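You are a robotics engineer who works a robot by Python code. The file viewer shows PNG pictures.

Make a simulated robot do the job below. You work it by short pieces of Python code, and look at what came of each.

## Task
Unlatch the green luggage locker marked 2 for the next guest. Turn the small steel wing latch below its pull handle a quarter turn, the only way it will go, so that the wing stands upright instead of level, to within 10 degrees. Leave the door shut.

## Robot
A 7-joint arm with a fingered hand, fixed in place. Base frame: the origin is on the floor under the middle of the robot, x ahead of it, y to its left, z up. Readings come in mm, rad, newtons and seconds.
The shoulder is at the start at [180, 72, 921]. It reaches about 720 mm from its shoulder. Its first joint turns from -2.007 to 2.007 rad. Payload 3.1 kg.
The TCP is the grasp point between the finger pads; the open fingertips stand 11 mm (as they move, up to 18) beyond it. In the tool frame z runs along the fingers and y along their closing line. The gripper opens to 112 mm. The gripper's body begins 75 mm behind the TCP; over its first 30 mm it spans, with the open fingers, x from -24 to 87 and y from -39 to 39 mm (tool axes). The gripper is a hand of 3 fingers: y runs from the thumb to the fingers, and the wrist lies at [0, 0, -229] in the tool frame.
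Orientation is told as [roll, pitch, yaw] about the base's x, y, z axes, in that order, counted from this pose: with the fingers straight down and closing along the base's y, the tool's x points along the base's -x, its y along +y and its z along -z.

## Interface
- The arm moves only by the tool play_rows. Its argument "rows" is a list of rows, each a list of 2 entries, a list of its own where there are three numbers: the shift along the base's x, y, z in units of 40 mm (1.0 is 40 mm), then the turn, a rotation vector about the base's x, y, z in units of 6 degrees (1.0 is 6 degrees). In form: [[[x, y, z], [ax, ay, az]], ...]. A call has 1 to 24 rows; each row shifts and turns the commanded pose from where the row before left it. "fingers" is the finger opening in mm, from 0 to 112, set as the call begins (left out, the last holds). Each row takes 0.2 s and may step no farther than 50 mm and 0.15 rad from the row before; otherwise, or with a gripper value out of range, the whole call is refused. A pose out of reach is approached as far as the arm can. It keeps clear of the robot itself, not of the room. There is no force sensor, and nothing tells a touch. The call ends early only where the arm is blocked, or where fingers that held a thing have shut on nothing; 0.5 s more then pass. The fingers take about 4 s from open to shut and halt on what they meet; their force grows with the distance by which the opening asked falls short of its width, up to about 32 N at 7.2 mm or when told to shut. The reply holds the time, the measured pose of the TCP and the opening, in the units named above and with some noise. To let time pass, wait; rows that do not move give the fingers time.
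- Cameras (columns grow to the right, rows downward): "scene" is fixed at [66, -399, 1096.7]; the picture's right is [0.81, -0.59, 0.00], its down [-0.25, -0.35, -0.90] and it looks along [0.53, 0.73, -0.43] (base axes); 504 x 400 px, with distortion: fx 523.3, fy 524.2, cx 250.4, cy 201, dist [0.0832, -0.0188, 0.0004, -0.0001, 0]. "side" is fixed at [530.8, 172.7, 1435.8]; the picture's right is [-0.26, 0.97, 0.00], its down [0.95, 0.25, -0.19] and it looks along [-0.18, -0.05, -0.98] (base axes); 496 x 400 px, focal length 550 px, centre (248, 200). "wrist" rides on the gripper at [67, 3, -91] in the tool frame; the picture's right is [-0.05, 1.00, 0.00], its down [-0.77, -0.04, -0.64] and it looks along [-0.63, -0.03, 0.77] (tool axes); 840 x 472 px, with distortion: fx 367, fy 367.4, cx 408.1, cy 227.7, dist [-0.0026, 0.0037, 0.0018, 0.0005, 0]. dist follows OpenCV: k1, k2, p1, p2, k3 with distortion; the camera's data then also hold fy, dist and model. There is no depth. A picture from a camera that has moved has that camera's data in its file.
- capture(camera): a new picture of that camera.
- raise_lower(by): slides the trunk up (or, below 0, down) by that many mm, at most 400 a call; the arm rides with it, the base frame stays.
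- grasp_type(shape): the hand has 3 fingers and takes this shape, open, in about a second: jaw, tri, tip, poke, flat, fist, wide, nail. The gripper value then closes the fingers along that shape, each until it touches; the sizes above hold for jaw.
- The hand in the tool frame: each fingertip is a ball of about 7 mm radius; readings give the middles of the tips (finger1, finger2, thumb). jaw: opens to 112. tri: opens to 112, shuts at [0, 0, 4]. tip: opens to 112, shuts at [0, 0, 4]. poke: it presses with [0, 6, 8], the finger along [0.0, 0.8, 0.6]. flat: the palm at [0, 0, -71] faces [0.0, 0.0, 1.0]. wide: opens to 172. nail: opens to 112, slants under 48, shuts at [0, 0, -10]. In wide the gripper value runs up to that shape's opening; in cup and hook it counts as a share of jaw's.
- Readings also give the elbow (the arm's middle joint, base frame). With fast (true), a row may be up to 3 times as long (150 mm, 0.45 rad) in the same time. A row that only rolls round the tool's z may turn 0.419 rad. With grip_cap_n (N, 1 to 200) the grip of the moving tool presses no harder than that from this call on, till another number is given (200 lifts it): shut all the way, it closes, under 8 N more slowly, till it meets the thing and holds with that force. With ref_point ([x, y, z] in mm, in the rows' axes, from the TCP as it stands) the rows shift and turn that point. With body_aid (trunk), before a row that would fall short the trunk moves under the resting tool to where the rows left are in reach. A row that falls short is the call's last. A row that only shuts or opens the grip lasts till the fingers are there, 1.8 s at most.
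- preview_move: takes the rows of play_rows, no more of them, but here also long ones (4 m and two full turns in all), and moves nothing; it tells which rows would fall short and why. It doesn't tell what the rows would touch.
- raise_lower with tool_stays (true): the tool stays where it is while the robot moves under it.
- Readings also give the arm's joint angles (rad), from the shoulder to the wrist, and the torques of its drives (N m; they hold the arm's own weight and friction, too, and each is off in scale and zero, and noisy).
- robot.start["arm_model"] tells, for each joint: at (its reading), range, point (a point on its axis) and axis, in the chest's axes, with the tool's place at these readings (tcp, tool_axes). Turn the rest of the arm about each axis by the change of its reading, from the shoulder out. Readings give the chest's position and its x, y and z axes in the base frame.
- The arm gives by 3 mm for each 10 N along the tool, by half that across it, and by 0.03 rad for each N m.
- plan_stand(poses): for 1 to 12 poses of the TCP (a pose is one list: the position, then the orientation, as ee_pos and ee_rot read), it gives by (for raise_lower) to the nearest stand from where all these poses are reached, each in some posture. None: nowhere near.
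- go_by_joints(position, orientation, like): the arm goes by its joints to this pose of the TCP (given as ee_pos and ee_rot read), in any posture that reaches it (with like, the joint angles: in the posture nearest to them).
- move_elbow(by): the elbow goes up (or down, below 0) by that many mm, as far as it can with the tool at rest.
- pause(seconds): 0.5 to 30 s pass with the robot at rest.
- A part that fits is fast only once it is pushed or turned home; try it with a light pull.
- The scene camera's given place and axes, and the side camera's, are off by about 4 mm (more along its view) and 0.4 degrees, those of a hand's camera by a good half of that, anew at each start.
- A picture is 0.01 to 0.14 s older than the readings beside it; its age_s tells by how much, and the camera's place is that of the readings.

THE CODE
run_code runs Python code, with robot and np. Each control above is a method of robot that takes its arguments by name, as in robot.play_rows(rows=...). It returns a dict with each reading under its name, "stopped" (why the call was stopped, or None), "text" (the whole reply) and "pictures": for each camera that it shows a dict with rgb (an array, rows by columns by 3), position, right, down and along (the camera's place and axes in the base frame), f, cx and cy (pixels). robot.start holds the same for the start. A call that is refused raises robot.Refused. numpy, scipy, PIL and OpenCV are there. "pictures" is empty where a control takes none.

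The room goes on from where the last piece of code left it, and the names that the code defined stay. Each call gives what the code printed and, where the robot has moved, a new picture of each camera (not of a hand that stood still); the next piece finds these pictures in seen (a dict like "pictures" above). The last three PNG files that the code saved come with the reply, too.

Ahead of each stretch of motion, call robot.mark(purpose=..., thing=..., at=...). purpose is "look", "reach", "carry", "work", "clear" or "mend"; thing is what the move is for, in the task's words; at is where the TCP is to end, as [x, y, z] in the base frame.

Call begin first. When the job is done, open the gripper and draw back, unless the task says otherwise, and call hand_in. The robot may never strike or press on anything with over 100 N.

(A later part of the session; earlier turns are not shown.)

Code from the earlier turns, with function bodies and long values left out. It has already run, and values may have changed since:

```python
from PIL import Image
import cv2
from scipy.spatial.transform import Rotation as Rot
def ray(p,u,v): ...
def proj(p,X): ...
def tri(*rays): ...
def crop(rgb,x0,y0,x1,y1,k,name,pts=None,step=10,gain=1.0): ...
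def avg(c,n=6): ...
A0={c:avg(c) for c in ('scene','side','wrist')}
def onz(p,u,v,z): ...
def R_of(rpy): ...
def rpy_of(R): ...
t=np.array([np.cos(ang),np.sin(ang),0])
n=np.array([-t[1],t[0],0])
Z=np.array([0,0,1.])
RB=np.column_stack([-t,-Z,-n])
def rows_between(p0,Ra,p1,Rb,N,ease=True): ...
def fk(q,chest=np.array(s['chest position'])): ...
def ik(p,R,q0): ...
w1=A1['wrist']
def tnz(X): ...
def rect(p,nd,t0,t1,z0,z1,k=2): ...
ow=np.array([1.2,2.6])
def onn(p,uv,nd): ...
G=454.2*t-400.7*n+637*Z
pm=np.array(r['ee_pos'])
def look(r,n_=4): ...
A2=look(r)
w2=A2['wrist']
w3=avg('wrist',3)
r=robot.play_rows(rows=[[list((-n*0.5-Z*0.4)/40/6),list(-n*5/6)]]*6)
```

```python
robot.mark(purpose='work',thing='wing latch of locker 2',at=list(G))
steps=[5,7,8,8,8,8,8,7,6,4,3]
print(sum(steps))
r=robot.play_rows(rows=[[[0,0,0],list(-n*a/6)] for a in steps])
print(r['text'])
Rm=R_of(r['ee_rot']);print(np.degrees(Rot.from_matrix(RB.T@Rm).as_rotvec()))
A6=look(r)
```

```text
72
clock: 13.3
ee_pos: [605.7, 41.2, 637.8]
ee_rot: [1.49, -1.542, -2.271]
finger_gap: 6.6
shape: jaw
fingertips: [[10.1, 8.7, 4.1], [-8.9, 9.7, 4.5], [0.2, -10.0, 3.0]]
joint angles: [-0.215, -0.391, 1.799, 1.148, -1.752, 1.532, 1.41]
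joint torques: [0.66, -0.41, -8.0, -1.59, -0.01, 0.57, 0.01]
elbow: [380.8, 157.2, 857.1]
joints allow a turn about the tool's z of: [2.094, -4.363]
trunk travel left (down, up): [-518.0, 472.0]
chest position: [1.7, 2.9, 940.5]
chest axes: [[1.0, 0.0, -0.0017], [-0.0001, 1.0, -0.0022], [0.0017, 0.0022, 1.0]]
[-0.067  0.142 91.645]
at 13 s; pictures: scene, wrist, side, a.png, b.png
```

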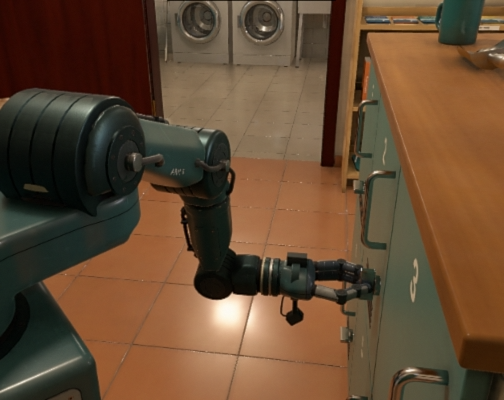

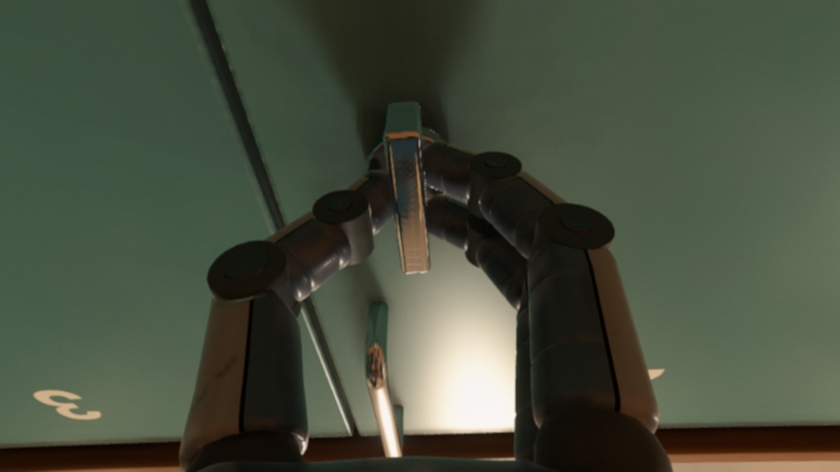

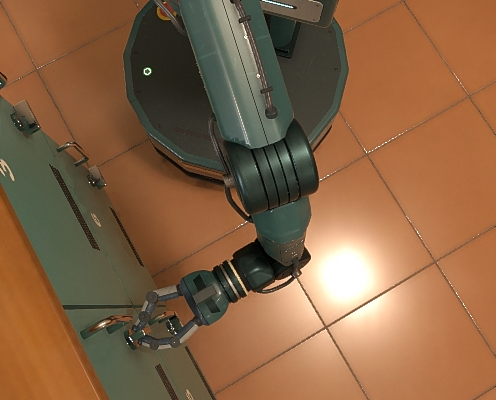

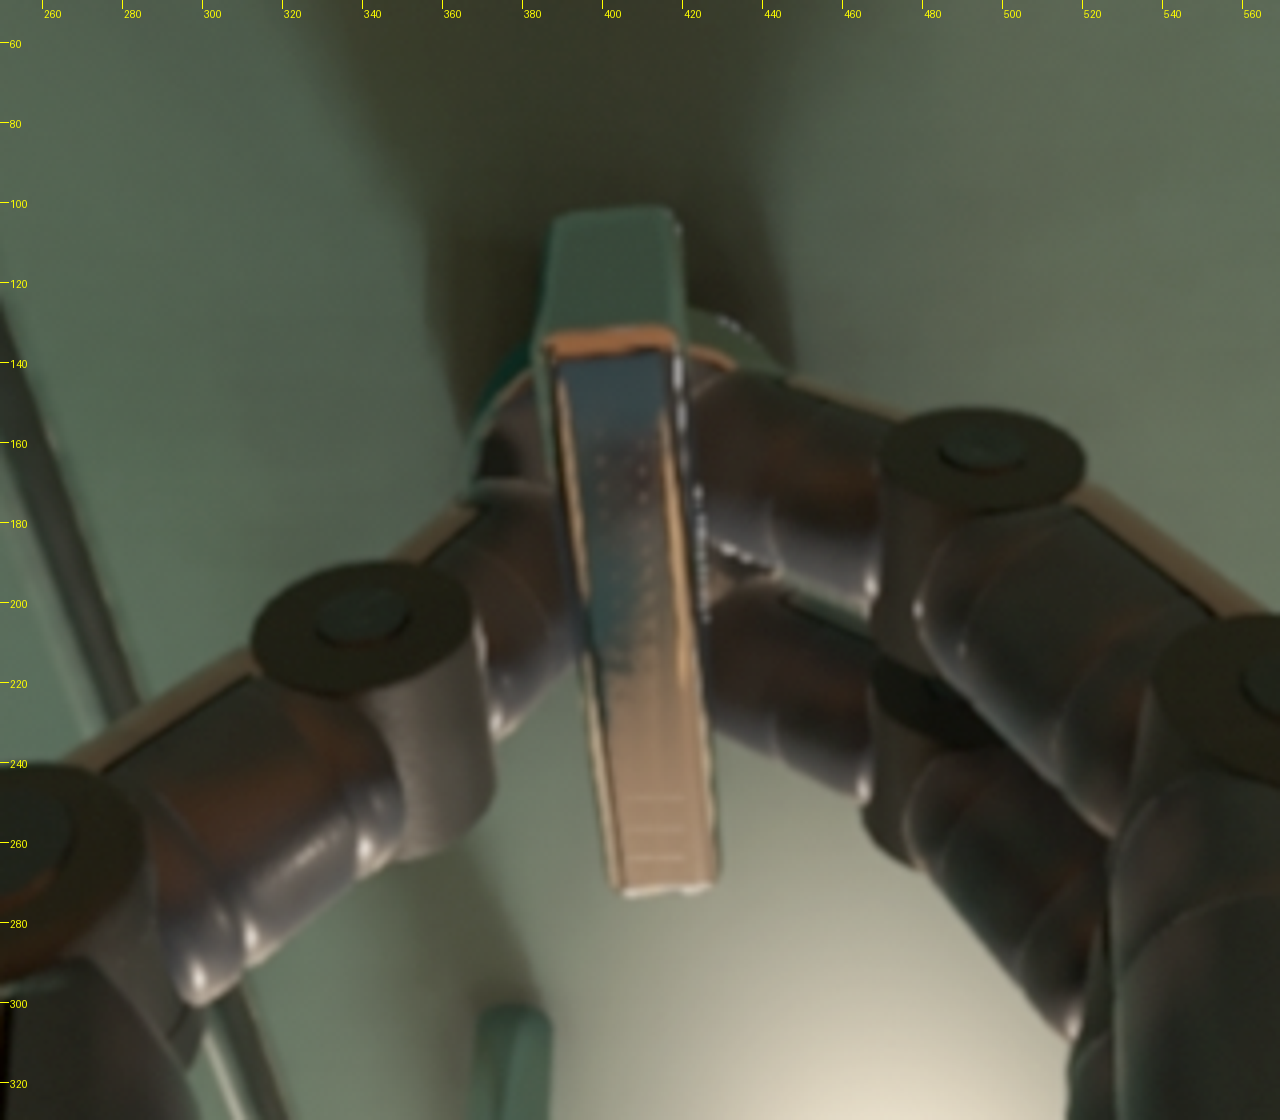

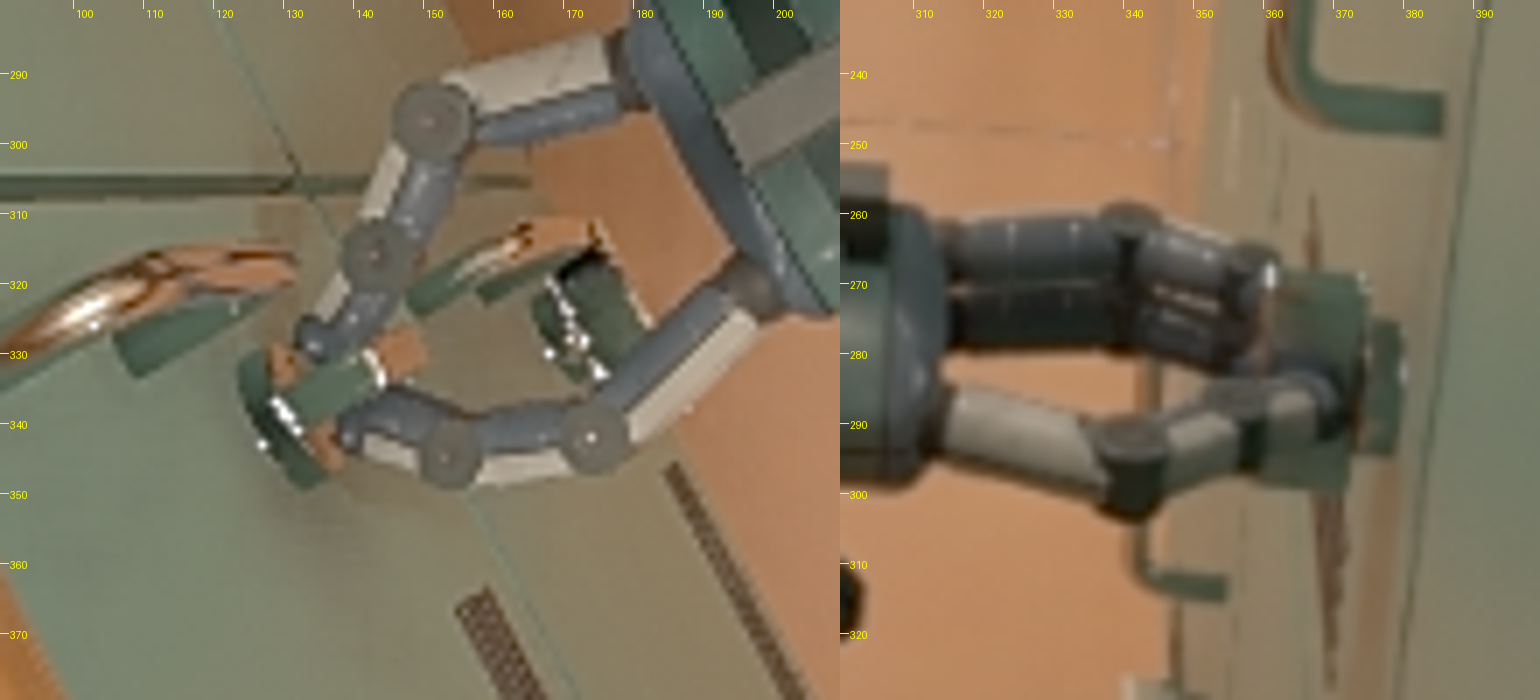

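```python
w6=A6['wrist']
a=tnz(onn(w6,np.array((402,134))+ow,-397));b=tnz(onn(w6,np.array((416,272.5))+ow,-397));print('off vertical',np.degrees(np.arctan2(b[0]-a[0],b[2]-a[2])))
E=G+n*110
robot.mark(purpose='clear',thing='wing latch of locker 2',at=list(E))
r=robot.play_rows(rows=[[[0,0,0],[0,0,0]]],fingers=36)
print(r['finger_gap'],r['stopped'])
if r['finger_gap']>25:
    r=robot.play_rows(rows=rows_between(G,RB,E,RB,8),fingers=80)
print(r['text'])
A7=look(r,6)
crop(A7['wrist'],330,0,470,170,7,'a.png',gain=1.3)
```

```text
off vertical 0.5418269359426948
34.7 None
clock: 16.6
ee_pos: [527.6, 117.9, 636.4]
ee_rot: [1.486, -1.54, -2.265]
finger_gap: 77.3
shape: jaw
fingertips: [[9.6, 45.9, 3.3], [-9.7, 46.3, 5.0], [0.6, -47.7, 4.0]]
joint angles: [-0.405, -0.496, 1.772, 1.262, -1.463, 1.58, 1.496]
joint torques: [-0.27, -0.09, -8.0, -1.4, 0.02, 0.75, -0.04]
elbow: [327.9, 228.9, 860.9]
joints allow a turn about the tool's z of: [1.571, -4.538]
trunk travel left (down, up): [-518.0, 472.0]
chest position: [1.4, 3.4, 940.5]
chest axes: [[1.0, 0.0, -0.0014], [0.0, 1.0, -0.0027], [0.0014, 0.0027, 1.0]]
at 17 s; pictures: scene, wrist, side, b.png, a.png
```

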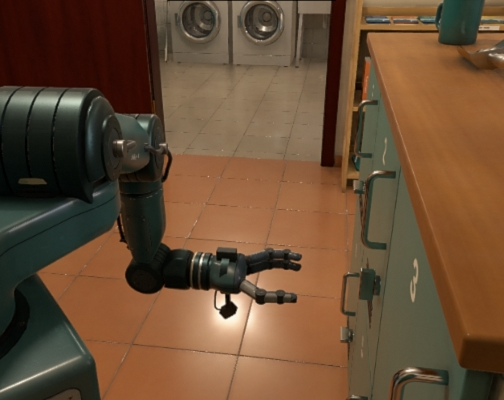

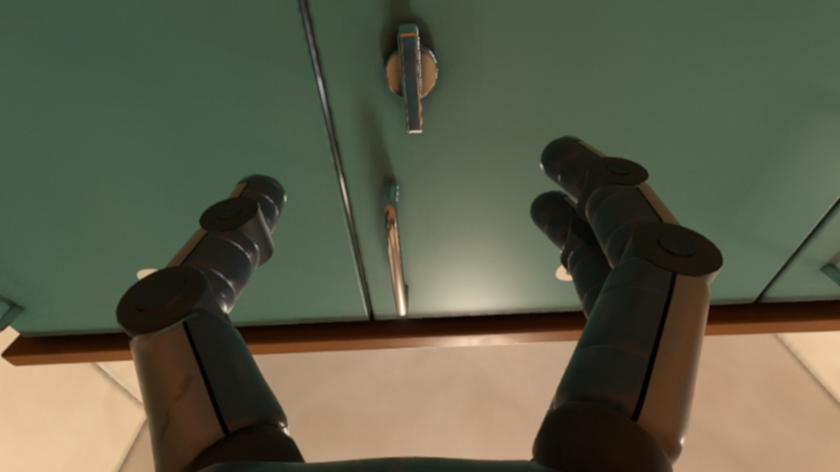

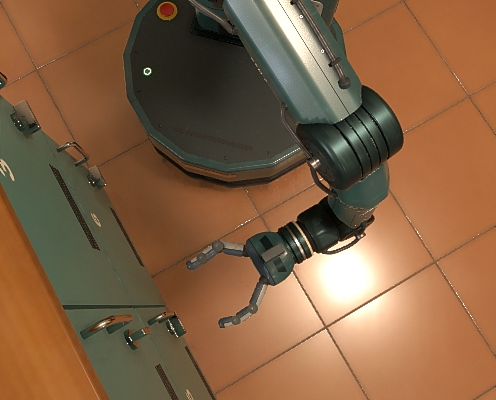

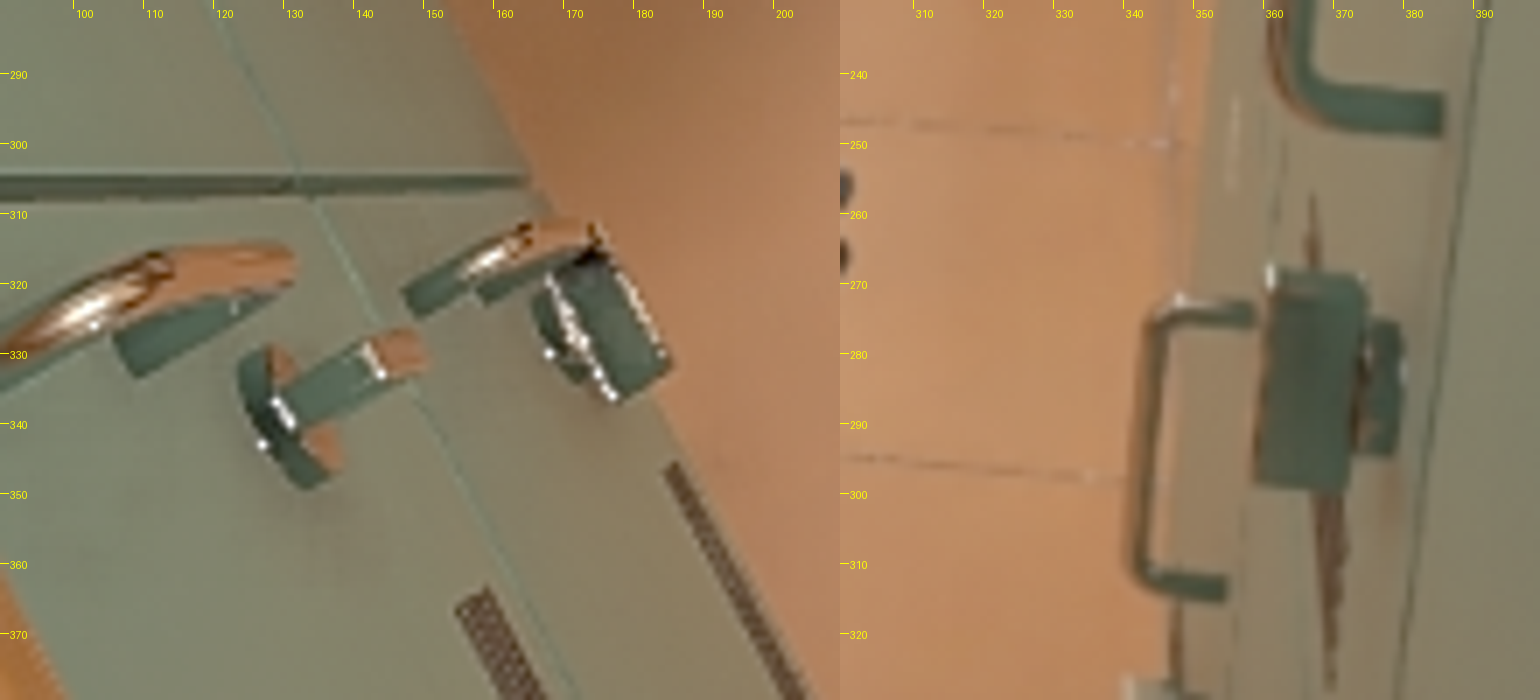

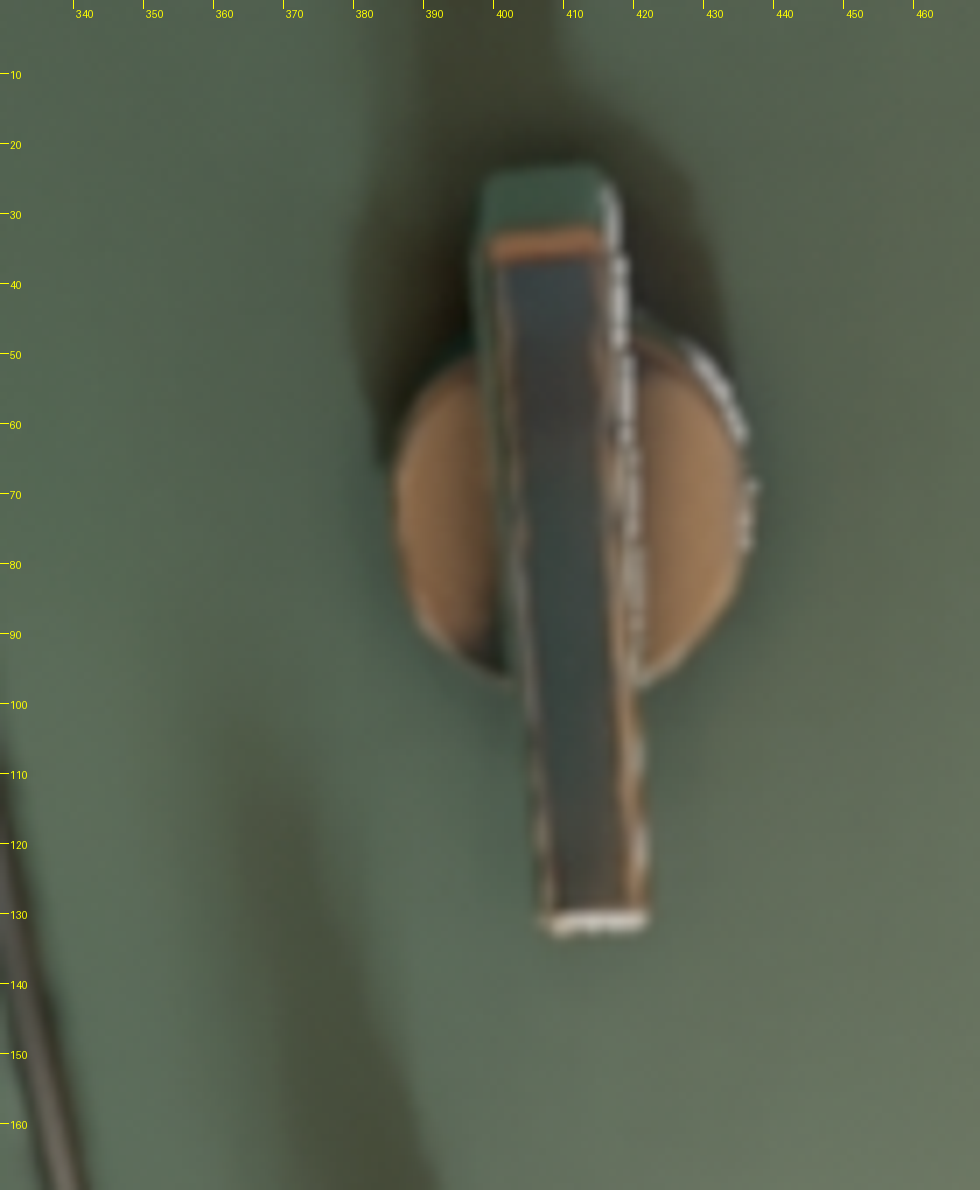

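```python
w7=A7['wrist']
a=tnz(onn(w7,np.array((407.7,34))+ow,-397));b=tnz(onn(w7,np.array((414.5,131.3))+ow,-397));print('off vertical',np.degrees(np.arctan2(b[0]-a[0],b[2]-a[2])),a,b)
for c,(x0,y0,x1,y1) in (('scene',(355,160,403,256)),('side',(72,310,120,342))):
    g=lambda A:cv2.cvtColor(A[c]['rgb'][y0:y1,x0:x1],cv2.COLOR_RGB2GRAY).astype(np.float32)
    print(c,'handle shift px',cv2.phaseCorrelate(g(A0),g(A7)))
```

```text
off vertical 0.1590286815426498 [ 458.08  -397.     612.872] [ 458.22  -397.     663.406]
scene handle shift px ((-0.0391691886657064, 0.018454078026053367), 0.9953274110125171)
side handle shift px ((-0.08458524907774745, 0.11728945623278797), 1.0169777236878872)
at 17 s; pictures: none, as the robot has not moved
```

Request:
hand_in()

```text
Handed in.
```

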